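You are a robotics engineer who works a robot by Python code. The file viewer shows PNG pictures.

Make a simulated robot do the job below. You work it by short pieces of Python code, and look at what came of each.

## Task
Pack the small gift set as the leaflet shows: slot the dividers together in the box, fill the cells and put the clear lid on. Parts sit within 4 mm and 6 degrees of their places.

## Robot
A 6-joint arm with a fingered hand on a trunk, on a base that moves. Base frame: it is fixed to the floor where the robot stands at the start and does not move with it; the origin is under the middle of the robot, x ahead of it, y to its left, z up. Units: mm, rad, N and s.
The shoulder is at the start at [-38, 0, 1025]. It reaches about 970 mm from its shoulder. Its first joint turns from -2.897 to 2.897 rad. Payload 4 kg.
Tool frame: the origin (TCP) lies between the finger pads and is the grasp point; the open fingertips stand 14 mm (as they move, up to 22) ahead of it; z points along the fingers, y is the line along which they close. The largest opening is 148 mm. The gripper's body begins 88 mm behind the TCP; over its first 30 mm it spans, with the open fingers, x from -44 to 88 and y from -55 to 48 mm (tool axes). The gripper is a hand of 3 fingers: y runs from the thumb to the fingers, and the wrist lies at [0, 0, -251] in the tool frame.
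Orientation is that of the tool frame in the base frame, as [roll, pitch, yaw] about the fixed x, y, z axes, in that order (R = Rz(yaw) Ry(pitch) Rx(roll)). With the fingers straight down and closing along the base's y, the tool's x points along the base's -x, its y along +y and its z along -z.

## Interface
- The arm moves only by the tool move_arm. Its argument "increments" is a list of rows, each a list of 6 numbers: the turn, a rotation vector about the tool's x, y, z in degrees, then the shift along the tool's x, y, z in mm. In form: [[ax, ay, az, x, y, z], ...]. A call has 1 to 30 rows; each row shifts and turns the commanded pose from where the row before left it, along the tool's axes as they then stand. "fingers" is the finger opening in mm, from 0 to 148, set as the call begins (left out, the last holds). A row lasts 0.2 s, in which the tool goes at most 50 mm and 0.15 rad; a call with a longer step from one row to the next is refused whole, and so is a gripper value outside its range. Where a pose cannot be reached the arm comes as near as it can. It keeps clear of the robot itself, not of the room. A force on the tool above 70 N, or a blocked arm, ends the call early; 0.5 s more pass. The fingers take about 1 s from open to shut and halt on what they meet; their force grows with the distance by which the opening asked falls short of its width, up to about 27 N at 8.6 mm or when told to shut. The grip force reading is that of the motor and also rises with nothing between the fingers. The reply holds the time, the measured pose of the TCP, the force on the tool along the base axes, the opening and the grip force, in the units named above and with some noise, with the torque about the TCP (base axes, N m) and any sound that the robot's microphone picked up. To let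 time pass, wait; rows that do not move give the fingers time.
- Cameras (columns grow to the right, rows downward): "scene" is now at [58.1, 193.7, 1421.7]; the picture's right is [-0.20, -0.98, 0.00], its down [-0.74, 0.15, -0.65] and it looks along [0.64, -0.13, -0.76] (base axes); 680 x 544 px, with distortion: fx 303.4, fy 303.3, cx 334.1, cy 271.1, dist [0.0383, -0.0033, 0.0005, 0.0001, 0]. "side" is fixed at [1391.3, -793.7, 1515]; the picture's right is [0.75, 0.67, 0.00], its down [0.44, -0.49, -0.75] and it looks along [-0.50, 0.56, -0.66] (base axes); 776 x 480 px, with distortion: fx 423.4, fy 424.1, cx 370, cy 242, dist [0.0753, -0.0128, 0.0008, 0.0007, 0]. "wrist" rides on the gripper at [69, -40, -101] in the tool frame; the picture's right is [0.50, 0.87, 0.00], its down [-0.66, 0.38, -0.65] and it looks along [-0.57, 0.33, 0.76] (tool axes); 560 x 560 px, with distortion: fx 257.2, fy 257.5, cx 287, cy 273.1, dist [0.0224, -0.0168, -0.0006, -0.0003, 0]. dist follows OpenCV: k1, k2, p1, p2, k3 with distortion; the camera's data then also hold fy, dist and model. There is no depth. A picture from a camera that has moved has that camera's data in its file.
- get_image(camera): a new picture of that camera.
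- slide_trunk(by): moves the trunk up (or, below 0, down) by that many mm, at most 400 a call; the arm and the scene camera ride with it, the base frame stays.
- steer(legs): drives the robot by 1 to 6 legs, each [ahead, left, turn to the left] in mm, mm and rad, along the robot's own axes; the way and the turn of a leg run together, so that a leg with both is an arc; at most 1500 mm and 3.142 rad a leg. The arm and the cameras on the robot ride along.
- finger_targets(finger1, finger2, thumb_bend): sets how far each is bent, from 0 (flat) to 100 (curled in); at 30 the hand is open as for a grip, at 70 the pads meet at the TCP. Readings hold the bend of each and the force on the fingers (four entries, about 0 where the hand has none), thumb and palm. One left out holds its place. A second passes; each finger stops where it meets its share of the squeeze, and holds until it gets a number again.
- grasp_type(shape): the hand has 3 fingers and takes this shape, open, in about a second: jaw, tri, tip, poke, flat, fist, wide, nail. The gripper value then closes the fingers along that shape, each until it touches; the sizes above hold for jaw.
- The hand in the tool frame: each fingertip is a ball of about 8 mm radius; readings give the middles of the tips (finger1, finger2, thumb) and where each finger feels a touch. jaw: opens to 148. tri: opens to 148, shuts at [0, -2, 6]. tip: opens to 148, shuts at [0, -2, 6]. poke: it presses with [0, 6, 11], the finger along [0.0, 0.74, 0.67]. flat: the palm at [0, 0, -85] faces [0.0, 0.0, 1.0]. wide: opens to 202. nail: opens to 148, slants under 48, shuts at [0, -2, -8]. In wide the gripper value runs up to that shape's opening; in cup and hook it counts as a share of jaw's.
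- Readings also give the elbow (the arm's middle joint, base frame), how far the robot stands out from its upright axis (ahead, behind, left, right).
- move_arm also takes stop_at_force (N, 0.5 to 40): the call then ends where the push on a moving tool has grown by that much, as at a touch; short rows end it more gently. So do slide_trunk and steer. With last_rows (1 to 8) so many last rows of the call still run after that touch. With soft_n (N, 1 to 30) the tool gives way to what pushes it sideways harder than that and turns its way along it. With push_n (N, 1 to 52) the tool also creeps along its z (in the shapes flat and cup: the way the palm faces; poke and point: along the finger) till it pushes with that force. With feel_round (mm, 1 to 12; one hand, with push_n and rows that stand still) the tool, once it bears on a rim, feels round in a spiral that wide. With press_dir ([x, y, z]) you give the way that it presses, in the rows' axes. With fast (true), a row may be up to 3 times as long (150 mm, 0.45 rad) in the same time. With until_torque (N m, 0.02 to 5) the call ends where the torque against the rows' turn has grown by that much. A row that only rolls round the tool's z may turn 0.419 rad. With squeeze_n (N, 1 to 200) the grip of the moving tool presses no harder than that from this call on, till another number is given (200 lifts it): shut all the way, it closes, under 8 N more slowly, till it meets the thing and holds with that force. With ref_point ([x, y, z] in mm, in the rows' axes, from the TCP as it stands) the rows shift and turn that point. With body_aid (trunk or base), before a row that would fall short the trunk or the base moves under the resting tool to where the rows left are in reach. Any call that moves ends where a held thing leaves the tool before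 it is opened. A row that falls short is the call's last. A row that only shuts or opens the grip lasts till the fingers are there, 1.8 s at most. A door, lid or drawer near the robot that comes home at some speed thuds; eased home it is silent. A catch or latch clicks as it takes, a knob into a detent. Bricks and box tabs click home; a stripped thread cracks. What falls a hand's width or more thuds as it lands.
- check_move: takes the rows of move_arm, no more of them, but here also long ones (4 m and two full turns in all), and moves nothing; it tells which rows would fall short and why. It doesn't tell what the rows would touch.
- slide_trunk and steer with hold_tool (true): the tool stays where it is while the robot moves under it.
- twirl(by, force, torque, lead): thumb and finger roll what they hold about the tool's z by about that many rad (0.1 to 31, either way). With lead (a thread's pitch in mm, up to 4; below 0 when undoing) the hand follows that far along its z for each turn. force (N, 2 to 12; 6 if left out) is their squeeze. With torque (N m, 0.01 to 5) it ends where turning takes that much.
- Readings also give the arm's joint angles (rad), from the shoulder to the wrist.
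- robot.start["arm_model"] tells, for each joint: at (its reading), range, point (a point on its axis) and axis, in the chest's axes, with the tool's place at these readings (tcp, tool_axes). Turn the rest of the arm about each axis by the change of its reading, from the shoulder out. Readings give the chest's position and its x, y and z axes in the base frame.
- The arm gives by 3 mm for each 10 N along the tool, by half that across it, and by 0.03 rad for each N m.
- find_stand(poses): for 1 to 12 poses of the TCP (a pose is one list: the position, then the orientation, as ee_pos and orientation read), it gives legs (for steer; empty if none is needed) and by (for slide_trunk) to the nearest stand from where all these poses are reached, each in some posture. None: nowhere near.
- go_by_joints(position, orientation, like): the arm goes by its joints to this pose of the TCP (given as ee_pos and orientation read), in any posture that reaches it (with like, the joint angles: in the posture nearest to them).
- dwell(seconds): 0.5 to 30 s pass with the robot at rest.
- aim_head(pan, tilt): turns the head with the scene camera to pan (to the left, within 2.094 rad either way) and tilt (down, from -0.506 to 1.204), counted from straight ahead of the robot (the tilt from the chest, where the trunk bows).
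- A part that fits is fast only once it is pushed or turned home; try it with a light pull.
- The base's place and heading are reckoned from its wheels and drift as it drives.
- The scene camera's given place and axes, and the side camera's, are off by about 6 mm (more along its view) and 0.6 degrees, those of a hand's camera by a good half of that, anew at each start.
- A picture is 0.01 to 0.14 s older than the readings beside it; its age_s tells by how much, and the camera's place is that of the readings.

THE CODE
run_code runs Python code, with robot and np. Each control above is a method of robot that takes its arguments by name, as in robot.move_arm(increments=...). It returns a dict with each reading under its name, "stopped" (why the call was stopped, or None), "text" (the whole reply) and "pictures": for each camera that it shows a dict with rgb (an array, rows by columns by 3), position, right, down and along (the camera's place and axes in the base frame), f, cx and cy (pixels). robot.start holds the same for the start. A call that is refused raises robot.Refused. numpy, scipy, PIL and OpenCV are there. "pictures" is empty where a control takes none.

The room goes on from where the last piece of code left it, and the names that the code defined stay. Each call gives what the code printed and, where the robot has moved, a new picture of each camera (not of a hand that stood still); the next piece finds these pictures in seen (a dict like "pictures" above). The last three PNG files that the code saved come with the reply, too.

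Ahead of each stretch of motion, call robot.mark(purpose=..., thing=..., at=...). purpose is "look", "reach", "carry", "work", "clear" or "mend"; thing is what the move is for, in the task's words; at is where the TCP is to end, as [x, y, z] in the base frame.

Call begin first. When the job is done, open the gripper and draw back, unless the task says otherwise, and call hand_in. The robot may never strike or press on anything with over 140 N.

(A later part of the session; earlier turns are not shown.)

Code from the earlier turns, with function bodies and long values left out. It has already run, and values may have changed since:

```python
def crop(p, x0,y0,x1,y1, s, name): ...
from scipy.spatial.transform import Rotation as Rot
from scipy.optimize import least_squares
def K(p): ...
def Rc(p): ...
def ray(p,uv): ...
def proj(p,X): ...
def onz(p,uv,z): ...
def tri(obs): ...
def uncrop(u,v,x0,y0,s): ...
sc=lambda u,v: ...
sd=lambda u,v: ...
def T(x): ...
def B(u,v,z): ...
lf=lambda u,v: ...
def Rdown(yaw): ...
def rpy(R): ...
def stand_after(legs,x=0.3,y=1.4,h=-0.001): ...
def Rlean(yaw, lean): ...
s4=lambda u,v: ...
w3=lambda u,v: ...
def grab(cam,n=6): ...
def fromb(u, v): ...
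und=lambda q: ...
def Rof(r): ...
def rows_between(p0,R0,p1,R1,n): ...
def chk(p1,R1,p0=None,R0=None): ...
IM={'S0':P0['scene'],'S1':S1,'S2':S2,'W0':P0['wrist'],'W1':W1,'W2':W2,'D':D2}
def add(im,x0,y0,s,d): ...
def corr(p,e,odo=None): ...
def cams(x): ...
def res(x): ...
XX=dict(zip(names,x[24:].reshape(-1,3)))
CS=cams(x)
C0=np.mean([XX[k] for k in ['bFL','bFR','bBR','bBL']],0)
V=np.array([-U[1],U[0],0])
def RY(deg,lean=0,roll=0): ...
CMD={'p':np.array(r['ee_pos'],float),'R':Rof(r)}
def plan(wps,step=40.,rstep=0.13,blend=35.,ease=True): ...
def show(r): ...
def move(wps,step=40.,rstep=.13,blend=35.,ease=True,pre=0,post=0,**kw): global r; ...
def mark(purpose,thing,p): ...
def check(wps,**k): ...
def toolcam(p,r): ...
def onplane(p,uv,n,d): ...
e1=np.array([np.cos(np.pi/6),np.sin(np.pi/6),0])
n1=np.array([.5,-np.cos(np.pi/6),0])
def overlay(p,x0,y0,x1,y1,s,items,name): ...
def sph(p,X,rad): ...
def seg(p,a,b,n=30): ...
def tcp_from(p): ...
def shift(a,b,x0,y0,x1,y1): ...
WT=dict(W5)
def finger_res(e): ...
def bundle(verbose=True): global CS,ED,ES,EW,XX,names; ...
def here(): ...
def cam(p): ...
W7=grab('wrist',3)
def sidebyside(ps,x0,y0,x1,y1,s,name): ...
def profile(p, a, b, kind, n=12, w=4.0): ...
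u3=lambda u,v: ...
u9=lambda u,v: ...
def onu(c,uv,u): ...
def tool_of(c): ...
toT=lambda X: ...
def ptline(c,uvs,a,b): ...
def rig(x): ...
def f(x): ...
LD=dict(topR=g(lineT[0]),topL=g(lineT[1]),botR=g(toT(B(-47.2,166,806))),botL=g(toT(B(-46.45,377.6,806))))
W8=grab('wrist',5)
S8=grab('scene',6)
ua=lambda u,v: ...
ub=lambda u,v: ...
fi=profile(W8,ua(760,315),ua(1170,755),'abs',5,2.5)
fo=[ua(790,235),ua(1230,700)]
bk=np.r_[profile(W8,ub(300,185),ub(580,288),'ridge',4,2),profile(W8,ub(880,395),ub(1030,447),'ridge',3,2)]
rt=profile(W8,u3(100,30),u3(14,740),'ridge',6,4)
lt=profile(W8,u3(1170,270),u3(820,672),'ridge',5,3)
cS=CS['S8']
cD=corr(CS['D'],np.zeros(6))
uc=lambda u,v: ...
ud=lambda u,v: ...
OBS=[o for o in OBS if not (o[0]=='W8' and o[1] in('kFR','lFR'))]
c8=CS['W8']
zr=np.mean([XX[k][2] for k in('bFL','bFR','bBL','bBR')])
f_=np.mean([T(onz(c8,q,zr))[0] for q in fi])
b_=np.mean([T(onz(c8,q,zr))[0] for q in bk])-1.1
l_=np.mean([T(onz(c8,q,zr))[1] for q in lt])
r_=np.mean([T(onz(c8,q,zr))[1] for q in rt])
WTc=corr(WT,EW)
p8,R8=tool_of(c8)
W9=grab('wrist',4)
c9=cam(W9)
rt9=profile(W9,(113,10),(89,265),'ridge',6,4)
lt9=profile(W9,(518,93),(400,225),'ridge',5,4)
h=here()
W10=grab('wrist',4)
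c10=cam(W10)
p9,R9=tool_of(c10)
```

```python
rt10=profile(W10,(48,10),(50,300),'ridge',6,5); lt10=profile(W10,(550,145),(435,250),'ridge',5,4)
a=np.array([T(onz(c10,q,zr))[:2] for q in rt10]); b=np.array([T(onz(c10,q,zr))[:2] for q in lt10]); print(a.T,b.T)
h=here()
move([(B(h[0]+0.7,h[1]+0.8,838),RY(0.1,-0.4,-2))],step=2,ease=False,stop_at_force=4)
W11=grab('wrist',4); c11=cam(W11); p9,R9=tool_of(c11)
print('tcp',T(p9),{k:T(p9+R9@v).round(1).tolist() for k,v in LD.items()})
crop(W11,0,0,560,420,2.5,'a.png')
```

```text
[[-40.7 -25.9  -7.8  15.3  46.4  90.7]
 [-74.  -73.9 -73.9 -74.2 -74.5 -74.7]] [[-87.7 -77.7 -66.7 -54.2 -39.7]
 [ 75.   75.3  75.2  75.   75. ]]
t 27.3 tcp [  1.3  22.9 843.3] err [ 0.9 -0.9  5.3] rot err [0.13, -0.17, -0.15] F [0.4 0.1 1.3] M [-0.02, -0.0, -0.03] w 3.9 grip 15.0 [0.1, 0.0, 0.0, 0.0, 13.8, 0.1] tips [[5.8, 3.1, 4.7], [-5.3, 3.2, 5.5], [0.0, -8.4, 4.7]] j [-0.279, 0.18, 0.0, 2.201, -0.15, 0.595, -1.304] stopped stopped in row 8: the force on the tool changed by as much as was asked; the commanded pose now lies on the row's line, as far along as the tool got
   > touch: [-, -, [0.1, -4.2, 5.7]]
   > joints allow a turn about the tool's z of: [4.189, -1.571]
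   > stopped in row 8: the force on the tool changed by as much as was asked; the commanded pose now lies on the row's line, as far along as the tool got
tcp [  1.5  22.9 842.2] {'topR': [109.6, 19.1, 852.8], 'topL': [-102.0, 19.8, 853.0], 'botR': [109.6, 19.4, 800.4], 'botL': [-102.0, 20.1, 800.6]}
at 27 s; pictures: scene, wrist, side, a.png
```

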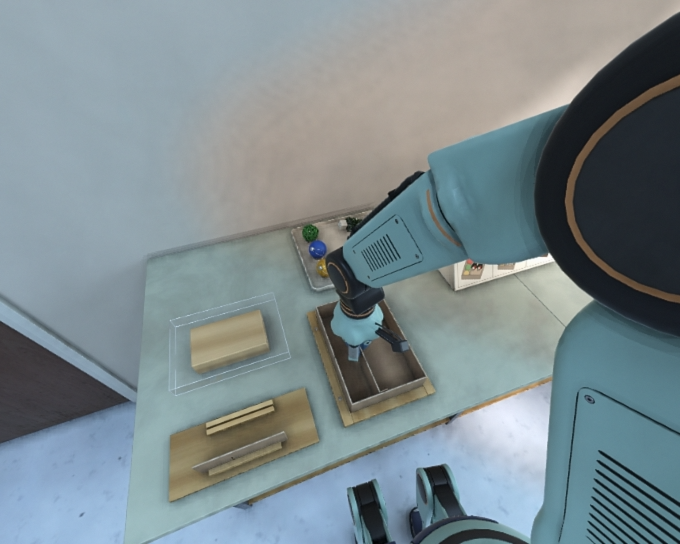

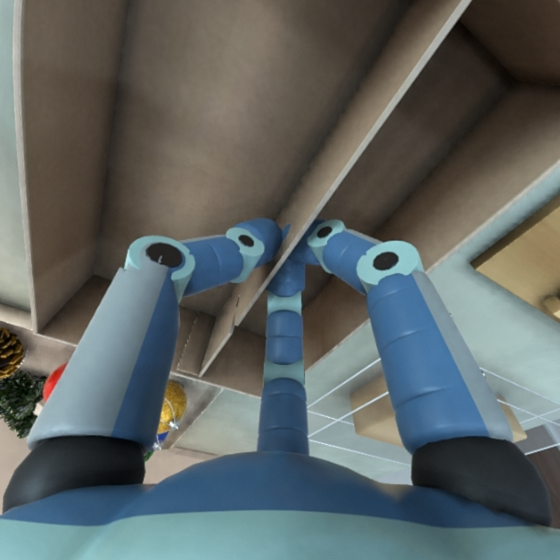

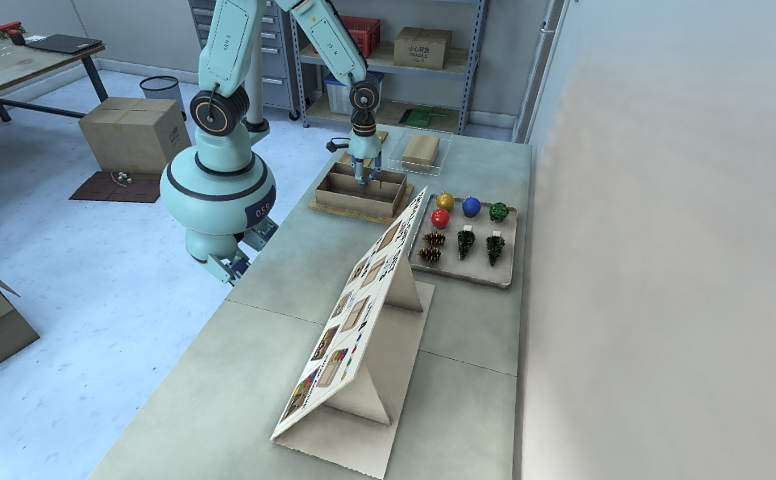

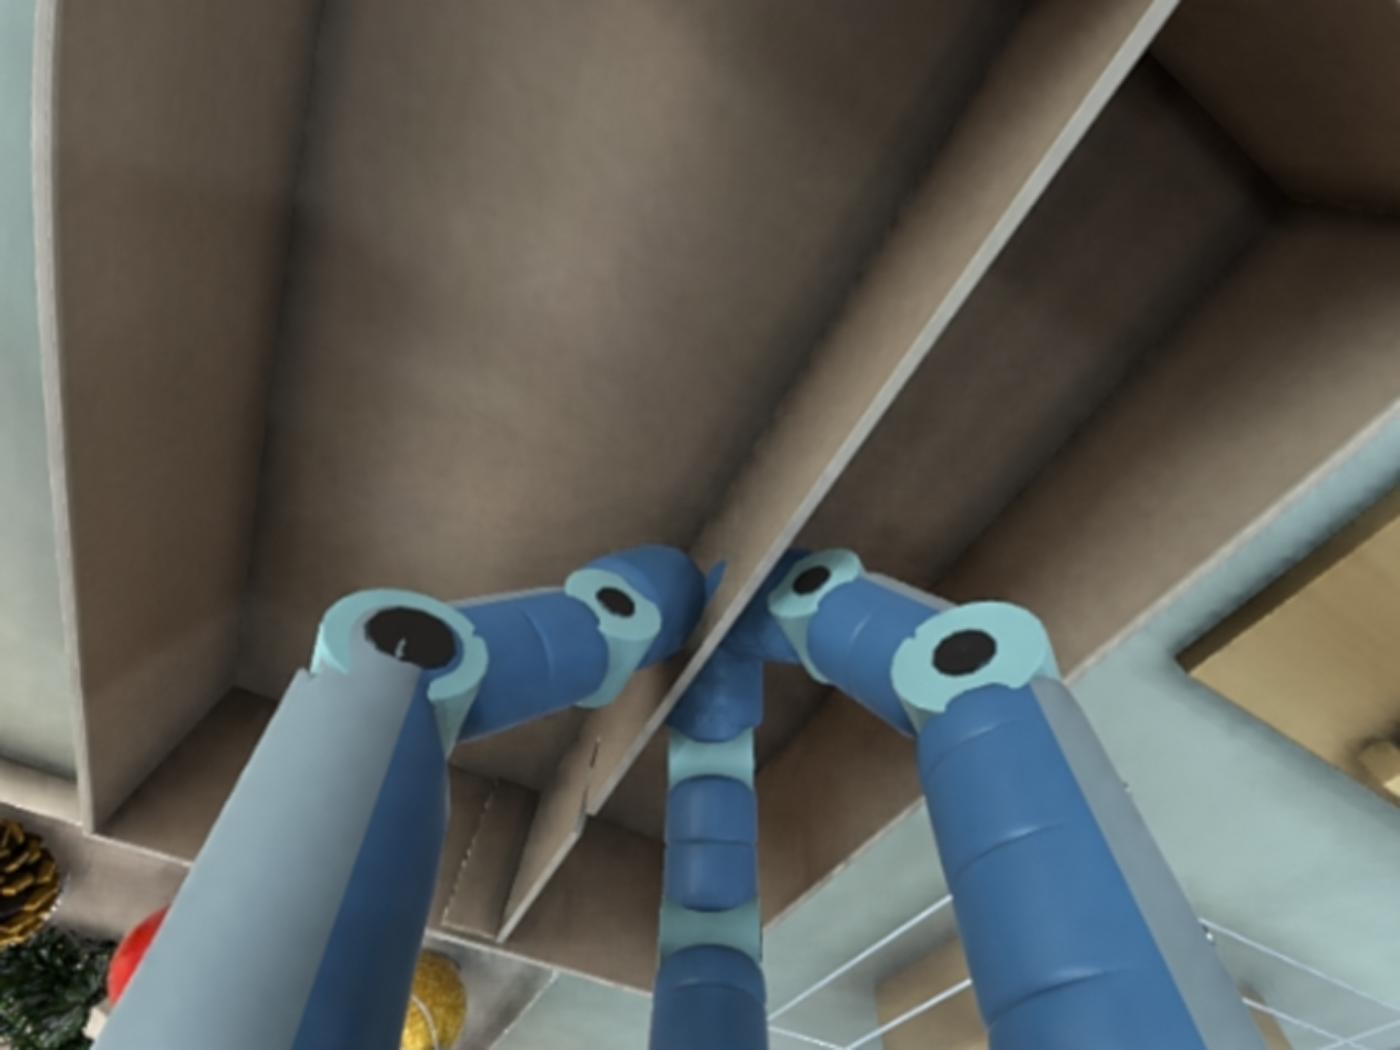

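```python
def sync():
    p,R=tool_of(cam(robot.get_image(camera='wrist')['pictures']['wrist'])); CMD['p'],CMD['R']=p,R
sync(); h=here(); Rh=CMD['R']
mark('clear','long divider',B(h[0],h[1],900))
move([],pre=2,fingers=30)
W12=grab('wrist',2)
move([(B(h[0],h[1],885),Rh),(B(h[0]-10,h[1]+15,915),RY(-10))],step=25,post=1)
W13=grab('wrist',5)
for nm,uv in [('open PIP',(513,239)),('open DIP',(487,167)),('49 PIP',(456.5,243)),('49 DIP',(384,204.5)),('shut PIP',(386,260.5)),('shut DIP',(324.5,231))]:
    q=onplane(WTc,uv,n1,9.); print('f1',nm,round(q@e1,1),round(q[2],1))
crop(W12,0,0,560,420,2.5,'a.png'); crop(W13,0,0,560,420,2.5,'b.png')
```

```text
t 28.5 tcp [  1.2  23.  842.9] err [-0.3  0.1  0.7] rot err [0.16, -0.22, -0.03] F [-0.7 -0.2  0. ] M [0.01, -0.02, -0.02] w 30.1 grip 0.0 [0.1, 0.2, 0.1, 0.0, 0.0, 0.1] tips [[19.1, 12.1, 6.4], [-20.0, 11.1, 6.1], [0.4, -22.9, 5.4]] j [-0.279, 0.18, 0.0, 2.201, -0.15, 0.595, -1.306] stopped None
   > mean force: [0.04, 0.33, 0.29]
   > joints allow a turn about the tool's z of: [4.189, -1.571]
t 30.2 tcp [-11.   38.7 914.9] err [-2.5  0.8 -0.1] rot err [0.11, -0.25, 0.19] F [-0.5 -0.4  0.9] M [0.03, 0.03, 0.01] w 30.1 grip 0.1 [0.0, 0.0, 0.0, 0.0, 0.0, 0.0] tips [[19.1, 12.1, 6.4], [-20.0, 11.1, 6.1], [0.4, -22.9, 5.4]] j [-0.316, 0.003, 0.0, 2.18, -0.082, 0.775, -1.166] stopped None
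   > joints allow a turn about the tool's z of: [4.189, -1.745]
f1 open PIP 67.2 -47.4
f1 open DIP 78.0 -16.2
f1 49 PIP 57.7 -42.0
f1 49 DIP 47.9 -10.5
f1 shut PIP 40.5 -38.4
f1 shut DIP 24.5 -9.4
at 30 s; pictures: scene, wrist, side, a.png, b.png
```

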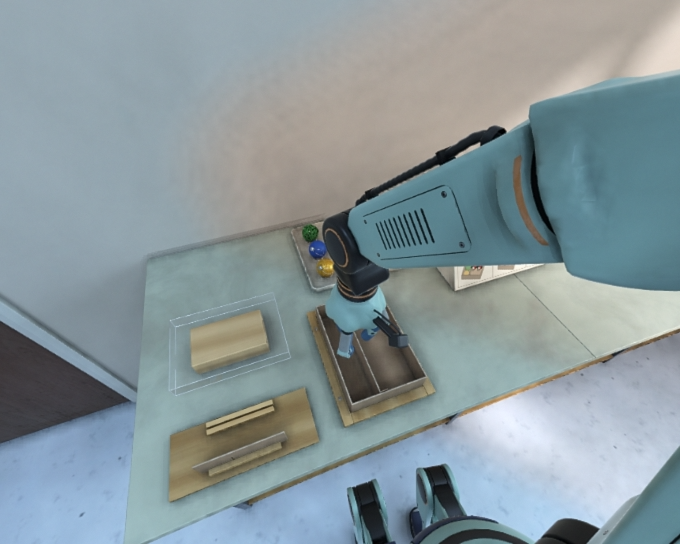

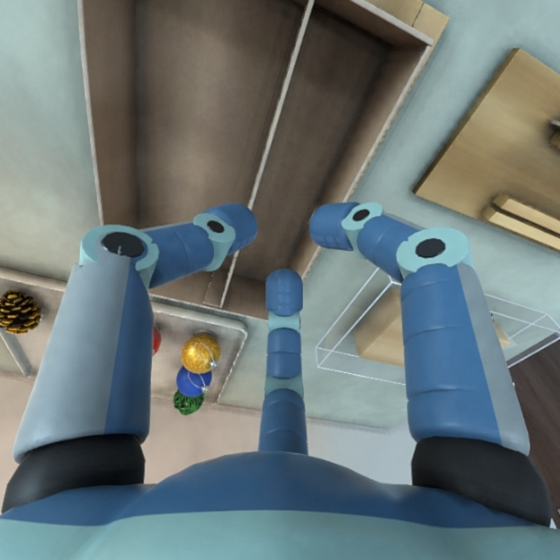

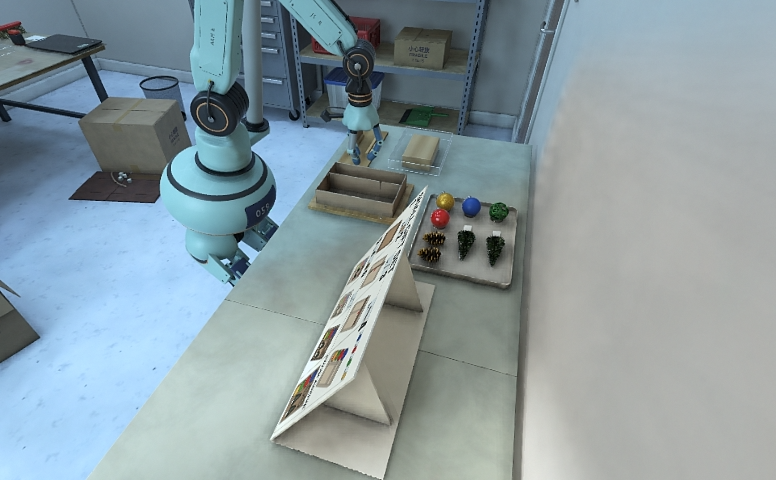

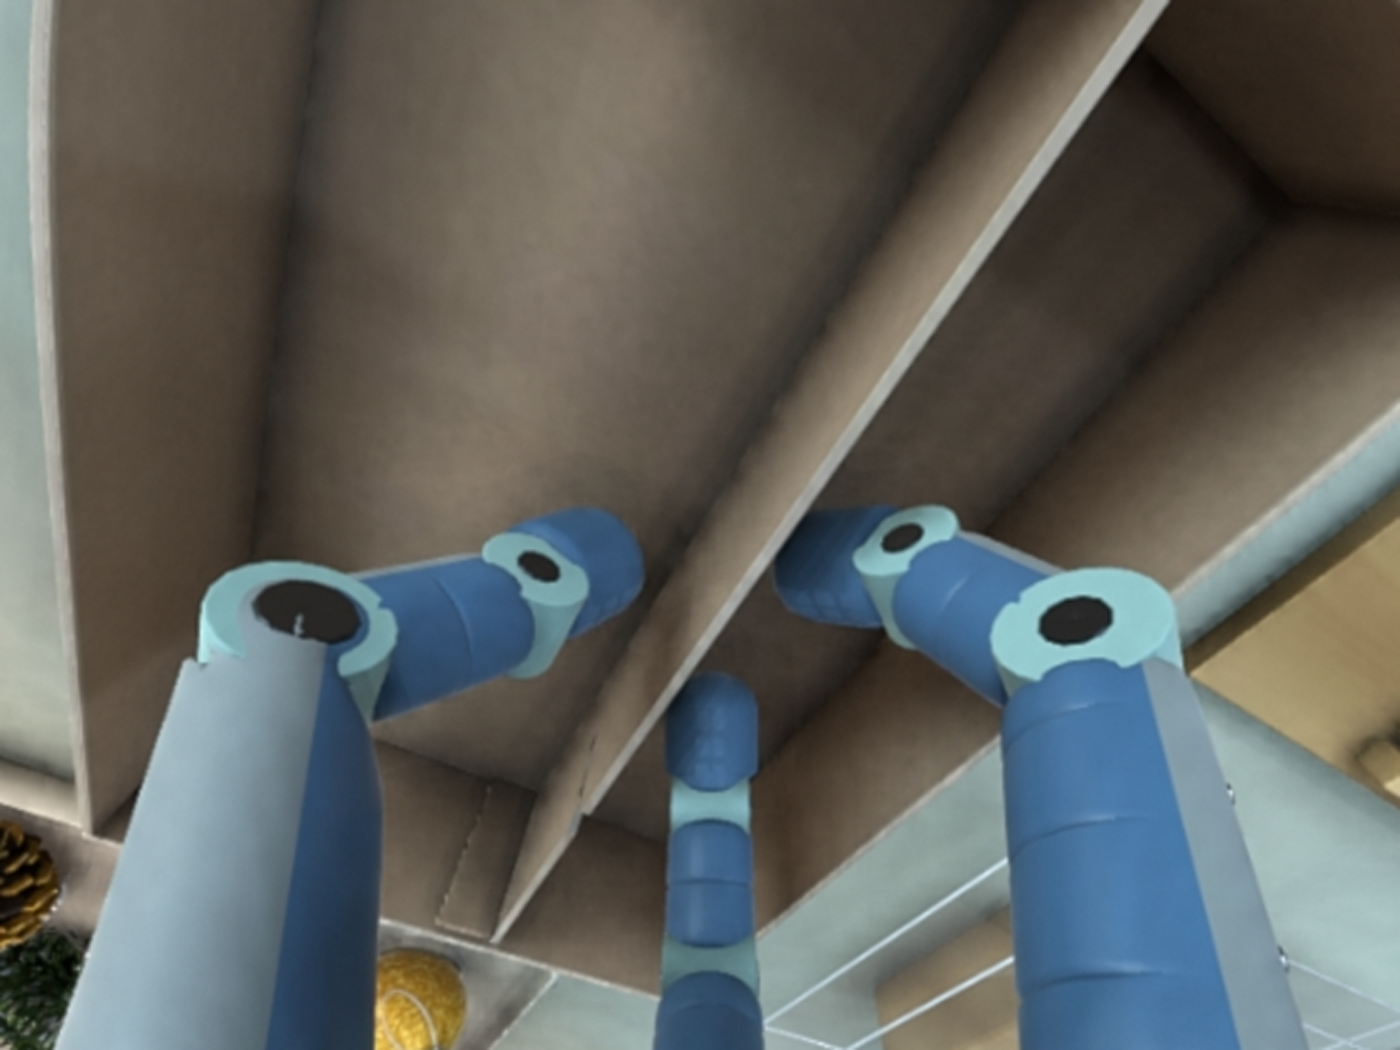

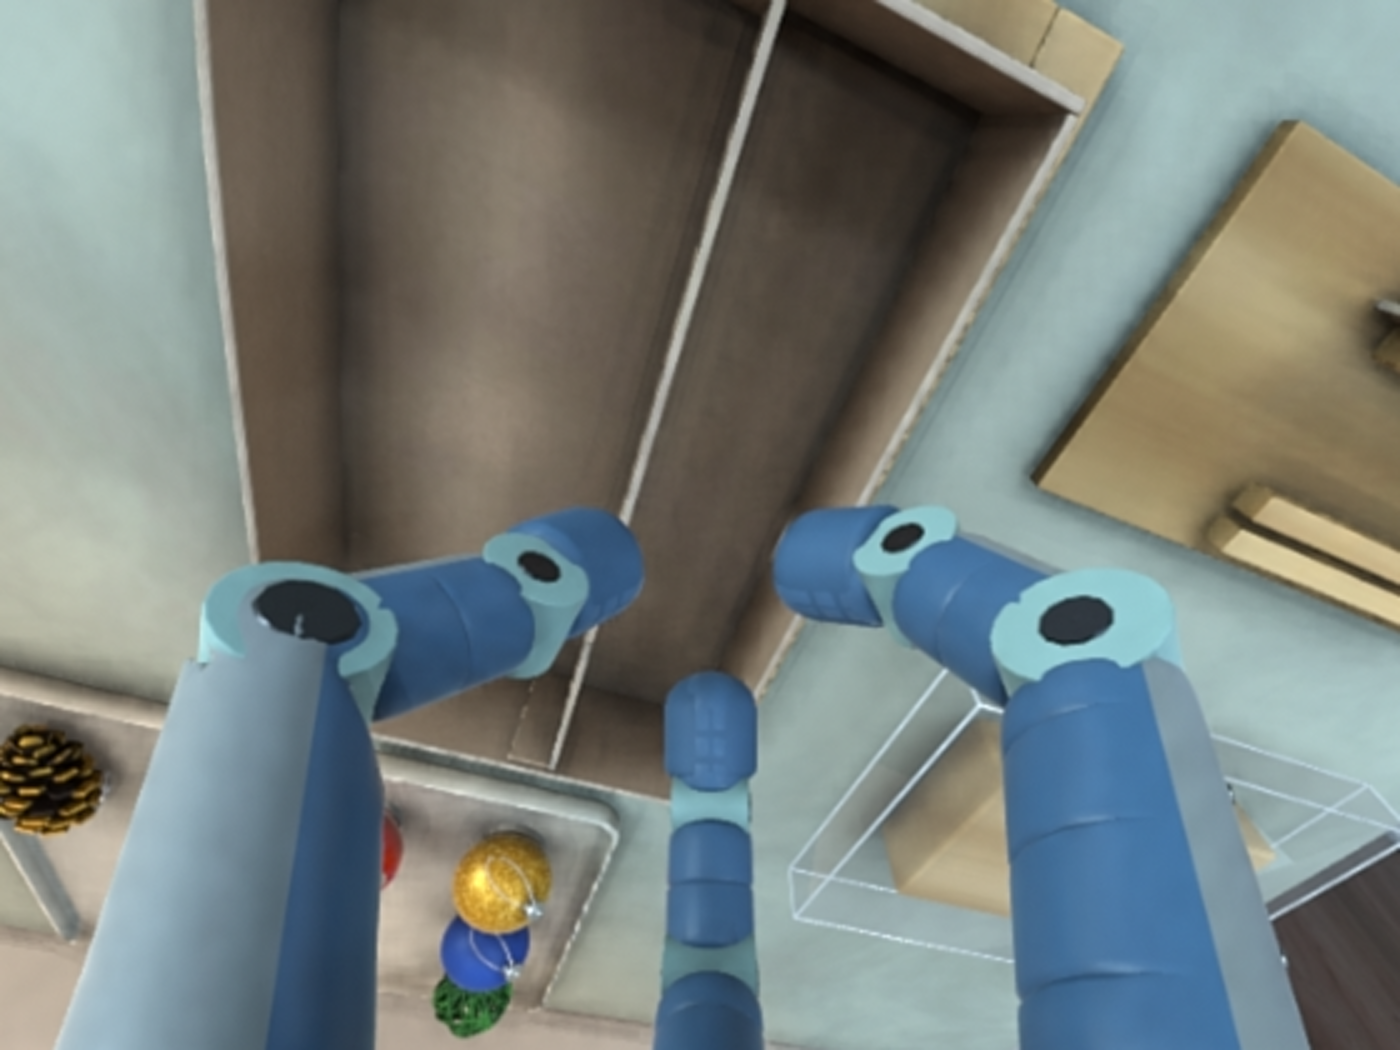

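```python
c13=cam(W13); v25=lambda u,v:uncrop(u,v,0,0,2.5)
dv=profile(W13,v25(772,20),v25(632,500),'ridge',6,5); dv=np.r_[dv,profile(W13,v25(584,660),v25(558,750),'ridge',2,3)]
print('div',np.array([T(onz(c13,q,853))[:2] for q in dv]).T)
print('right',np.array([T(onz(c13,q,zr))[:2] for q in profile(W13,v25(203,30),v25(252,540),'ridge',5,4)]).T)
print('left',np.array([T(onz(c13,q,zr))[:2] for q in profile(W13,v25(1060,140),v25(872,485),'ridge',5,3)]).T)
mark('reach','short divider',B(-104,247,852))
wp=[(B(-70,170,920),RY(-62)),(B(-103.5,247,900),RY(-90)),(B(-103.5,247,852),RY(-90))]
print(check(wp,step=35))
move(wp,step=35,blend=25,post=1)
W14=grab('wrist',5); crop(W14,100,0,560,400,3,'a.png')
```

```text
div [[-95.6 -82.1 -66.8 -48.9 -27.6  -1.7  56.1 100.7]
 [ 19.8  19.6  19.5  19.5  19.4  19.   18.8  18.7]]
right [[-61.5 -42.3 -19.6   8.3  44.1]
 [-73.5 -73.6 -73.8 -74.  -74.3]]
left [[-99.3 -85.1 -68.9 -50.  -27.7]
 [ 76.3  76.3  75.9  75.9  75.9]]
every row is in reach
fingertips at the last pose, as now bent (base frame): [[516.0, 144.0, 846.0], [532.0, 108.0, 846.0], [493.0, 112.0, 846.0]]
t 33.5 tcp [-103.6  246.8  852.2] err [-0.1 -0.2  0.2] rot err [-0.06, -0.32, -0.15] F [-0.2 -0.   0.2] M [-0.01, 0.0, 0.03] w 30.1 grip 0.0 [0.0, 0.1, 0.0, 0.0, 0.0, 0.0] tips [[19.1, 12.1, 6.4], [-20.0, 11.1, 6.1], [0.4, -22.9, 5.4]] j [-0.941, 0.218, 0.0, 2.208, -0.272, 0.618, 1.018] stopped None
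   > joints allow a turn about the tool's z of: [1.92, -4.014]
at 33 s; pictures: scene, wrist, side, a.png
```

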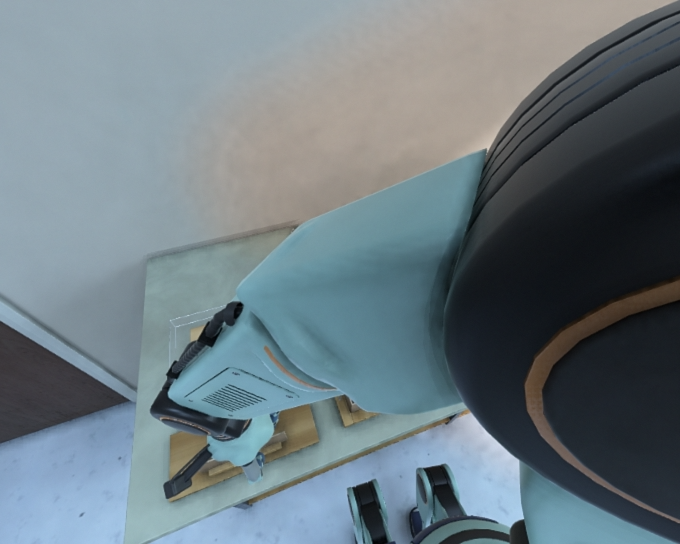

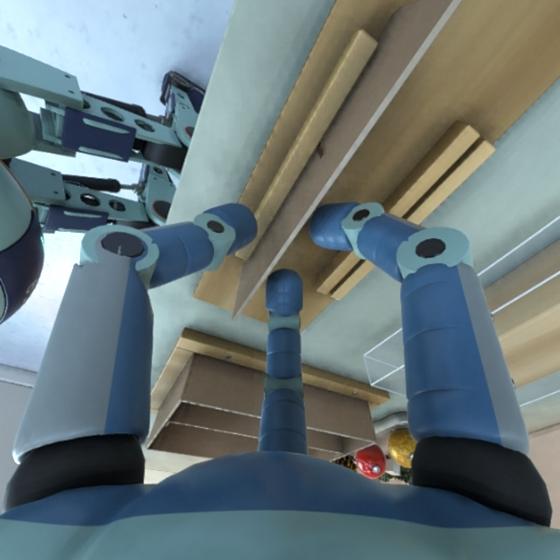

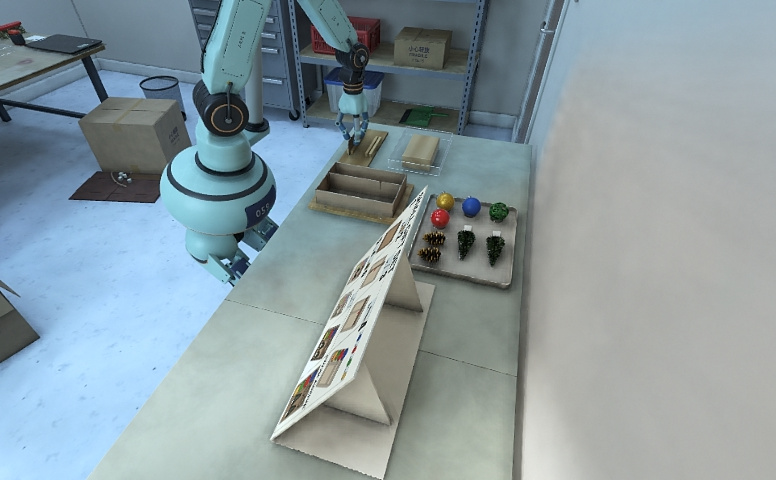

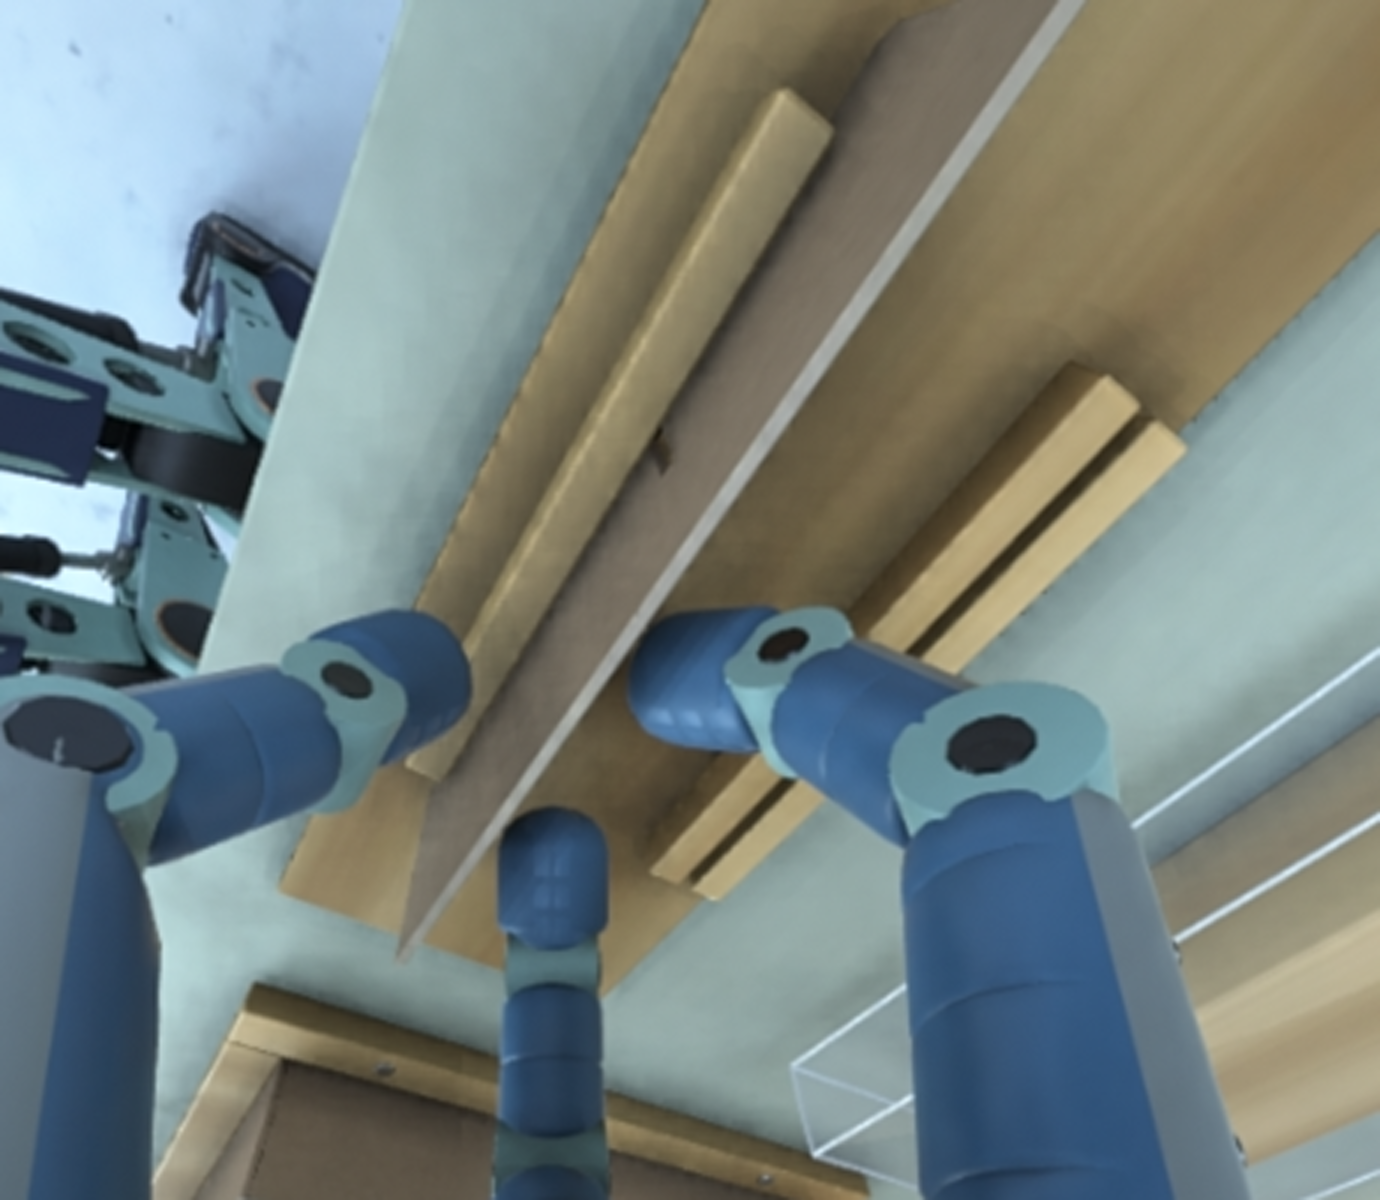

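```python
c14=cam(W14); p14,R14=tool_of(c14); print(T(p14))
t14=np.r_[profile(W14,u3(1055,20),u3(670,580),'ridge',6,5),profile(W14,u3(600,680),u3(420,935),'ridge',4,4)]
print(np.array([T(onz(c14,q,858))[:2] for q in t14]).T, T(onz(c14,u3(401,961),858)), T(onu(c14,u3(667,468),-108.6)))
move([],pre=1,fingers=0,squeeze_n=15)
W15=grab('wrist',3)
mark('carry','short divider',B(52,-24,847))
h=here()
move([(B(h[0],h[1],868),RY(-90)),(B(h[0],h[1],922),RY(-90))],step=18,post=1)
W16=grab('wrist',5); crop(W16,100,0,560,400,3,'a.png')
```

```text
[-104.7  247.5  850.8]
[[-109.3 -109.3 -109.3 -109.3 -109.4 -109.5 -109.5 -109.6 -109.7 -109.9]
 [ 339.9  331.7  322.5  312.1  299.8  285.   269.   252.6  233.   209. ]] [-109.8  200.5  858. ] [-108.6  289.4  827. ]
t 35.0 tcp [-103.7  246.8  852.3] err [-0.2 -0.2  0.3] rot err [-0.06, -0.32, -0.15] F [-0.2 -0.4  0.9] M [0.04, -0.02, 0.0] w 1.9 grip 14.9 [8.9, 8.8, 0.0, 0.0, 9.5, 0.0] tips [[5.6, 4.0, 6.1], [-5.6, 4.1, 5.8], [0.2, -8.4, 4.7]] j [-0.941, 0.218, 0.0, 2.208, -0.272, 0.618, 1.018] stopped None
   > mean force: [0.0, 0.01, 0.12]
   > touch: [[3.6, 0.8, 6.5], [-3.8, 1.5, 6.7], [-0.1, -4.3, 6.6]]
   > joints allow a turn about the tool's z of: [1.92, -4.014]
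t 36.7 tcp [-104.7  247.2  922.7] err [-1.2  0.2  0.7] rot err [0.06, -0.38, 0.03] F [-0.  -0.8  0. ] M [0.01, 0.0, 0.04] w 1.1 grip 15.5 [0.0, 0.1, 0.1, 0.0, 14.5, 0.0] tips [[5.2, 4.9, 5.3], [-4.7, 4.1, 6.9], [-0.5, -8.3, 5.4]] j [-0.972, 0.079, 0.0, 2.147, -0.22, 0.817, 0.977] stopped None
   > touch: [-, -, [-0.3, -2.8, 6.5]]
   > joints allow a turn about the tool's z of: [1.92, -3.84]
at 37 s; pictures: scene, wrist, side, a.png
```

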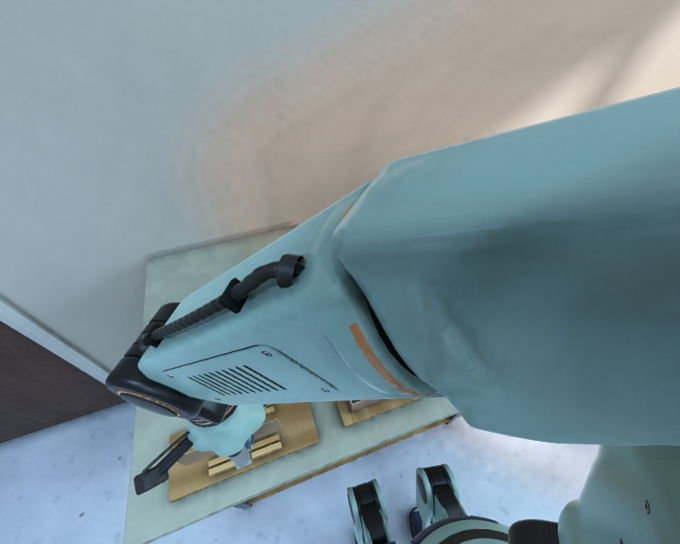

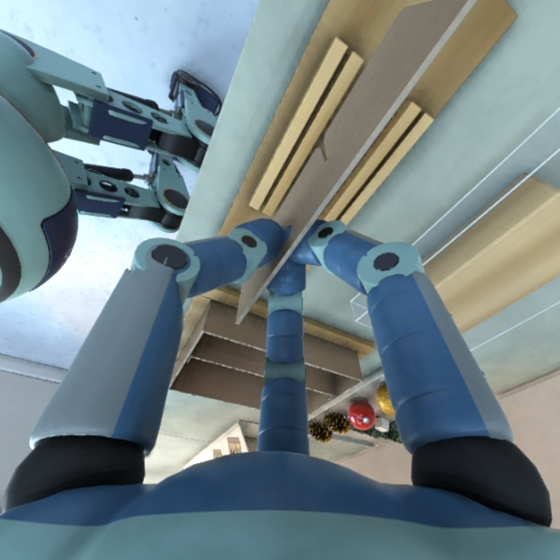

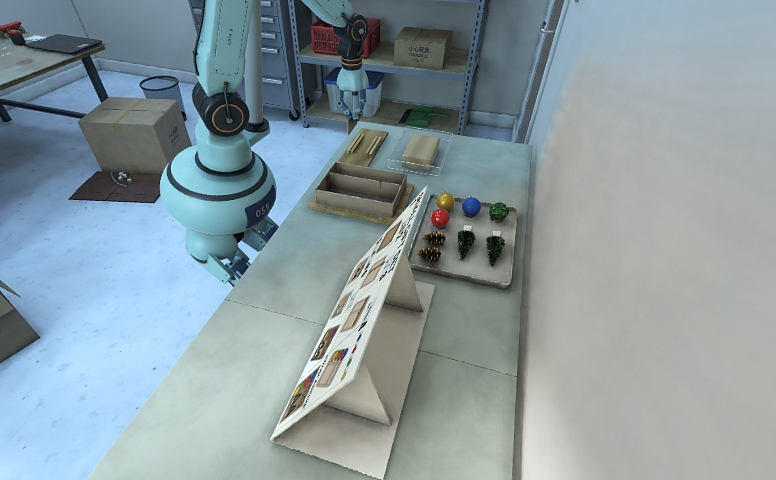

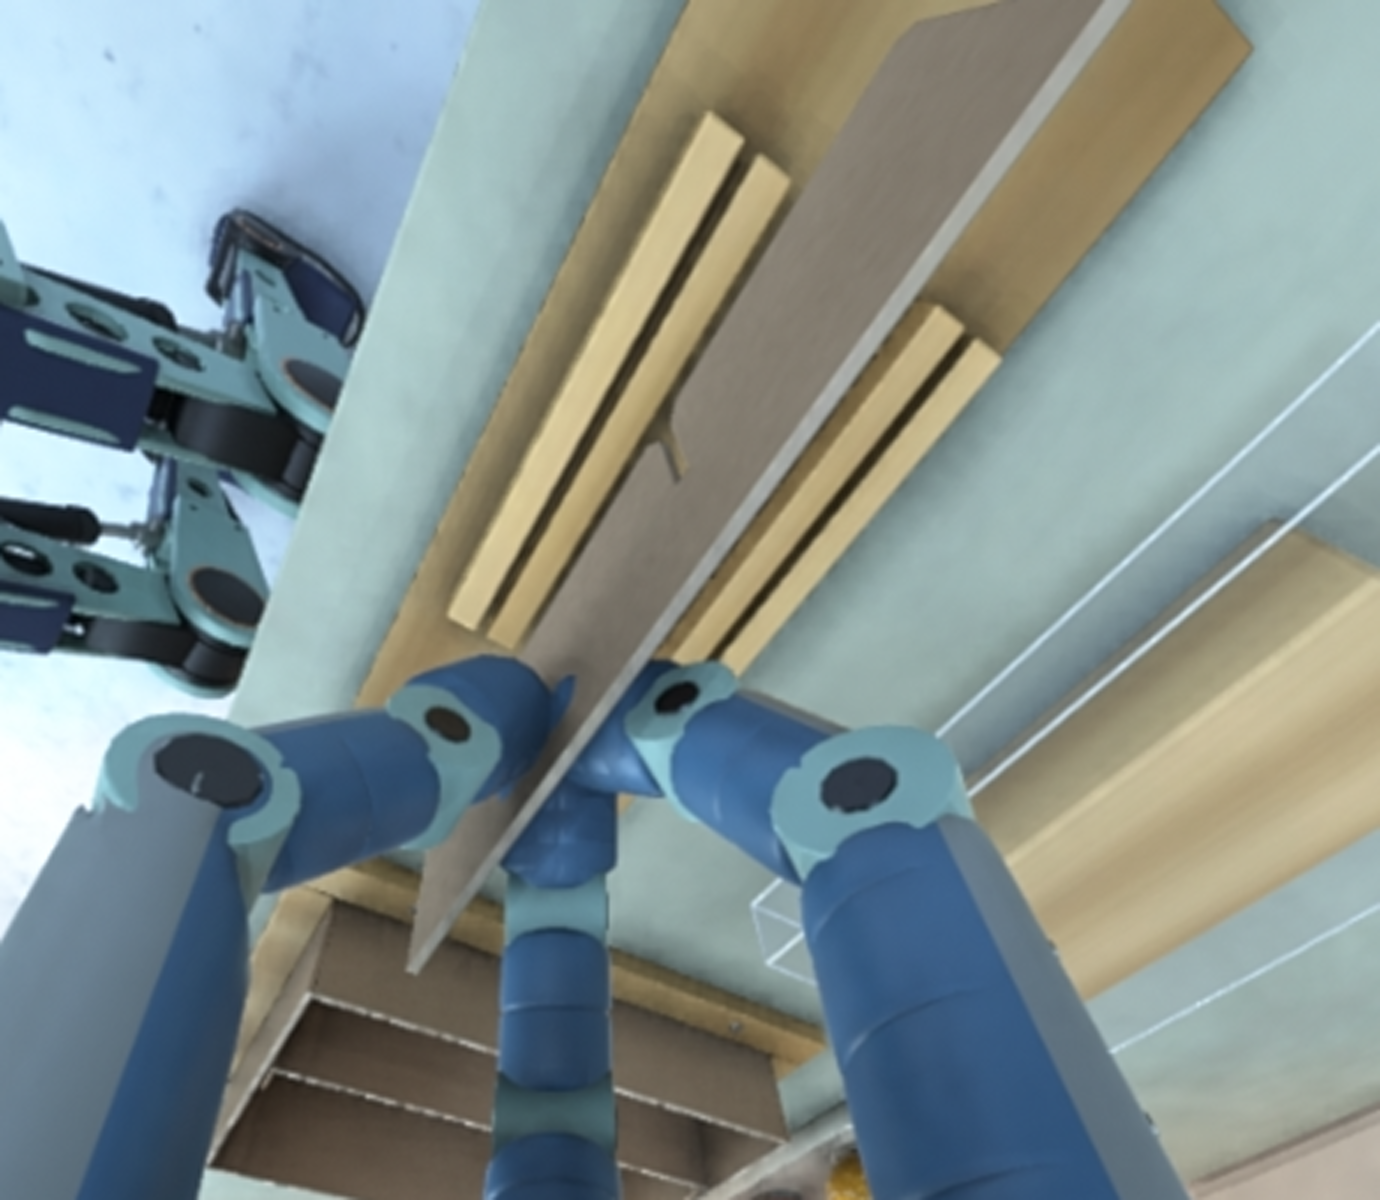

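```python
crop(W16,295,110,365,185,14,'a.png'); crop(W16,220,260,300,340,12,'b.png'); crop(W16,380,0,490,60,12,'c.png')
```

```text
at 37 s; pictures: a.png, b.png, c.png
```

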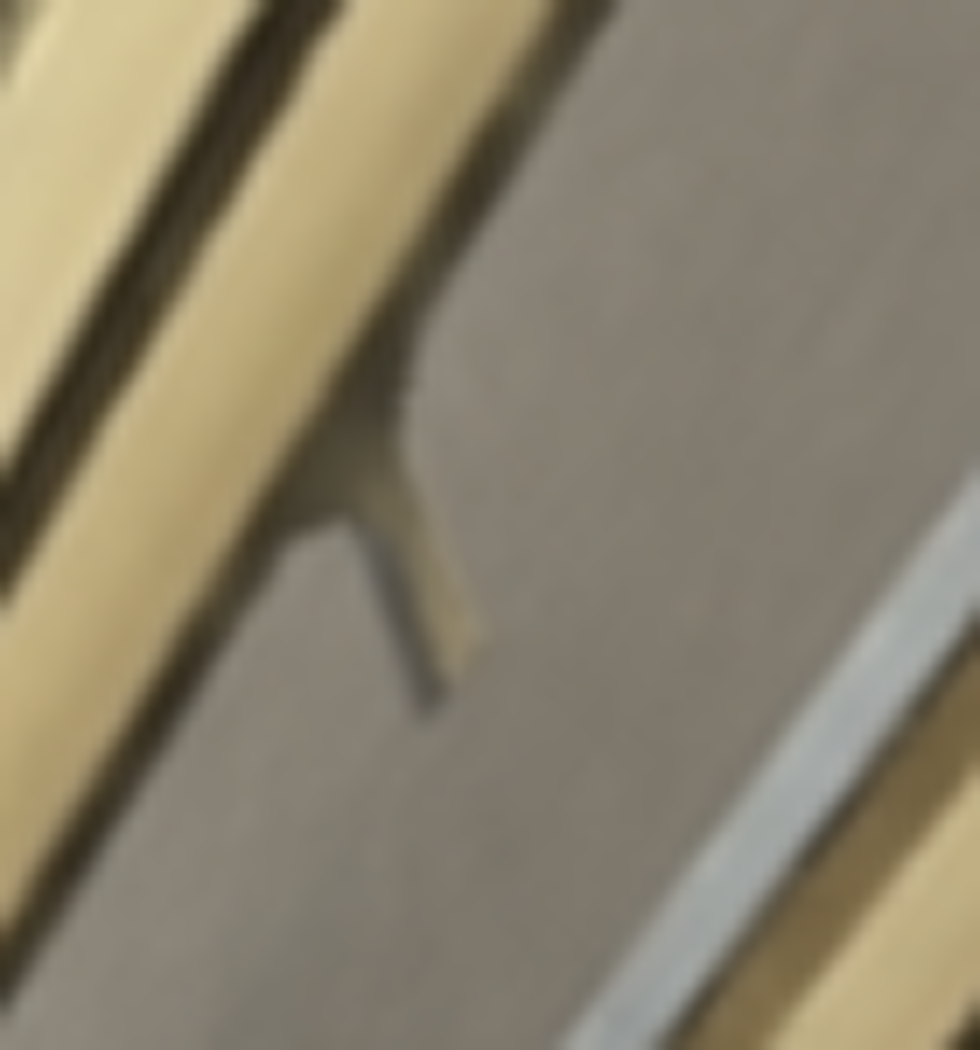

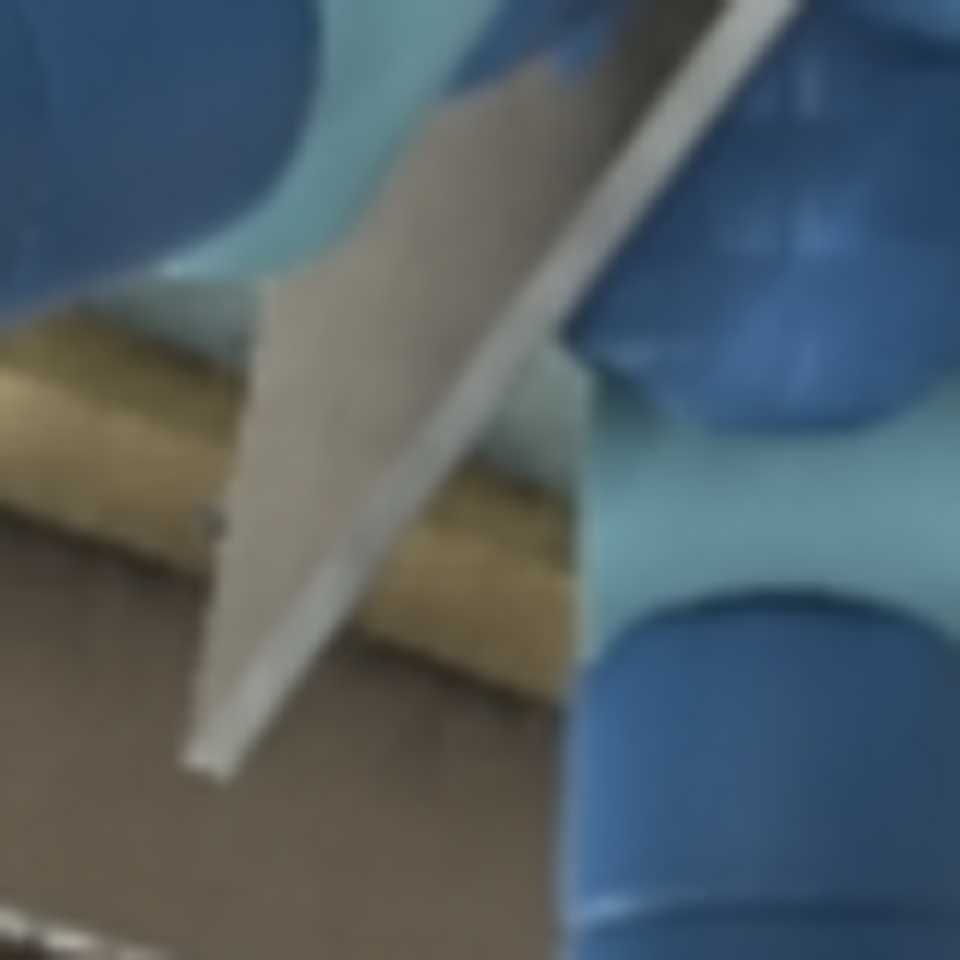

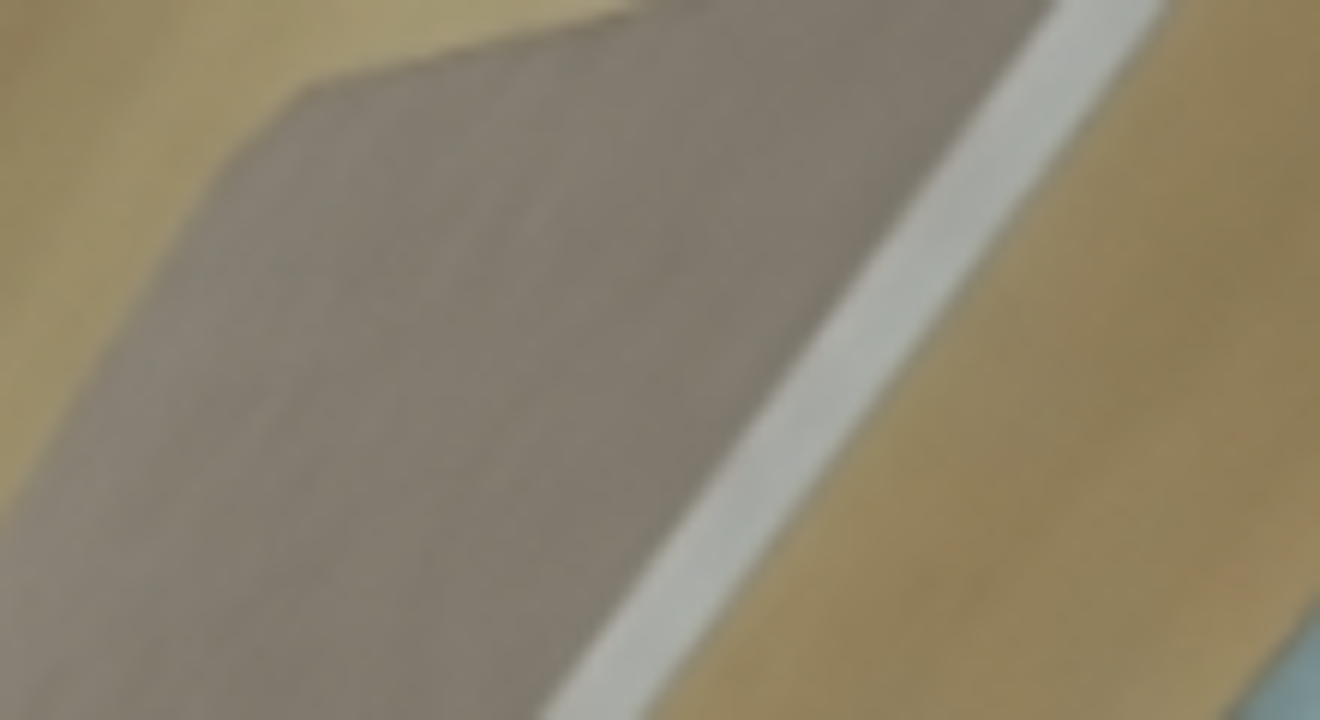

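```python
ua=lambda u,v:uncrop(u,v,295,110,14); ub=lambda u,v:uncrop(u,v,220,260,12); uc=lambda u,v:uncrop(u,v,380,0,12)
tf=np.r_[profile(W16,uc(1040,25),uc(560,690),'abs',4,2),profile(W16,ua(960,495),ua(580,1020),'abs',3,2)]   # top edge, front side
tb=np.r_[profile(W16,uc(1150,25),uc(660,700),'abs',4,2),profile(W16,ua(960,645),ua(680,1020),'abs',3,2),profile(W16,ub(770,40),ub(590,290),'abs',2,2),profile(W16,ub(400,535),ub(250,740),'abs',2,2)]
bf=np.r_[profile(W16,uc(200,210),uc(10,510),'abs',3,2),profile(W16,ua(600,20),ua(440,285),'abs',2,1.5),profile(W16,ua(265,585),ua(20,980),'abs',3,1.5)]
le=profile(W16,uc(350,75),uc(600,20),'abs',3,1.5); re=profile(W16,ub(258,330),ub(192,720),'abs',4,1.5)
def sd_pose(x):
    R=Rot.from_rotvec(x[3:6]).as_matrix(); return lambda a,b,c:R@np.array([a,b,c])+x[:3]   # origin: top edge middle above the slot
def f(x):
    g=sd_pose(x); H,Ll,Lr,sdp,t=x[6:11]
    o=[ptline(WTc,tf,g(-90,-t/2,0),g(50,-t/2,0))/.25,ptline(WTc,tb,g(-90,t/2,0),g(50,t/2,0))/.25,ptline(WTc,bf,g(-90,-t/2,H),g(50,-t/2,H))/.25,
       ptline(WTc,le,g(Ll,-t/2,0),g(Ll,-t/2,H))/.3,ptline(WTc,re,g(-Lr,-t/2,0),g(-Lr,-t/2,H))/.3,
       (proj(WTc,g(-Lr,0,0))[0]-ub(205,773))/.3,(proj(WTc,g(0,-t/2,sdp))[0]-ua(458,682))/.4,(proj(WTc,g(0,-t/2,H))[0]-ua(354,434))/.4,
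       [(H-52)/1,(Ll+Lr-144.7)/.6,(t-2)/.3,(g(-42,0,13)[1]+2.2)/.7,(x[2]+8)/2,(x[0]-42)/1.5]]
    return np.concatenate(o)
s=least_squares(f,[42,-2,-8,0,0,0,52,54.3,90.4,28,2]); xs=s.x; print(xs[:3],np.round(np.degrees(xs[3:6]),2).tolist(),xs[6:],np.round(s.fun,1))
g=sd_pose(xs); H,Ll,Lr=xs[6:9]
SD=dict(slotTop=g(0,0,0),mouth=g(0,0,H),bL=g(Ll,0,H),bR=g(-Lr,0,H),tL=g(Ll,0,0),tR=g(-Lr,0,0)); print(SD)
```

```text
[43.7 -2.  -8.2] [0.99, -0.55, 0.52] [51.8 54.  90.9 24.8  1.9] [-0.1  0.4  0.4  0.3  0.1 -0.3 -0.7 -3.3  0.3  0.2 -0.   1.3  1.1  1.   0.4  0.1 -2.5  0.5  0.4 -0.  -0.  -0.1 -0.2  0.   0.2  0.1  0.4 -0.4  0.1 -0.2 -0.
 -0.2  0.  -0.4 -0.2 -0.1  0.   0.1  0.2 -0.2  0.3 -0.3 -0.6 -0.1  1.2]
{'slotTop': array([43.7, -2. , -8.2]), 'mouth': array([43.2, -2.9, 43.6]), 'bL': array([97.2, -2.4, 44.1]), 'bR': array([-47.6,  -3.7,  42.7]), 'tL': array([97.7, -1.5, -7.7]), 'tR': array([-47.1,  -2.8,  -9.1])}
at 37 s; pictures: none, as the robot has not moved
```

```python
Rsd=RY(-90.3)@Rot.from_rotvec(xs[3:6]).as_matrix().T
def tcp_for(pt_tool,world,R): return np.array(world)-R@pt_tool
ph=tcp_for(SD['mouth'],B(50.3,18.9,859.5),Rsd); print(T(ph))
wp=[(B(-30,130,930),RY(-90)),(ph+[0,0,22],Rsd),(ph,Rsd)]
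print(check(wp,step=35))
move(wp,step=35,blend=30,post=1)
W17=grab('wrist',5); S17=grab('scene',5); D17=grab('side',5)
crop(W17,100,0,560,400,3,'a.png'); crop(W17,270,90,380,200,10,'b.png'); crop(D17,300,120,430,230,9,'c.png')
```

```text
[ 52.6 -24.7 902.7]
every row is in reach
fingertips at the last pose, as now bent (base frame): [[770.0, -52.0, 898.0], [775.0, -62.0, 897.0], [762.0, -63.0, 897.0]]
t 39.2 tcp [ 53.9 -24.5 902.4] err [ 1.3  0.3 -0.3] rot err [0.2, -0.07, -0.08] F [ 0.4  0.1 -0.6] M [-0.02, -0.02, -0.01] w 1.0 grip 15.7 [0.0, 0.0, 0.0, 0.1, 14.3, 0.0] tips [[5.3, 4.1, 4.7], [-5.6, 4.5, 5.4], [-0.5, -8.3, 5.4]] j [-0.124, 0.143, 0.0, 2.012, -0.012, 0.782, -0.009] stopped None
   > touch: [-, -, [0.3, -3.1, 5.9]]
   > joints allow a turn about the tool's z of: [2.967, -2.967]
at 39 s; pictures: scene, wrist, side, a.png, b.png, c.png
```

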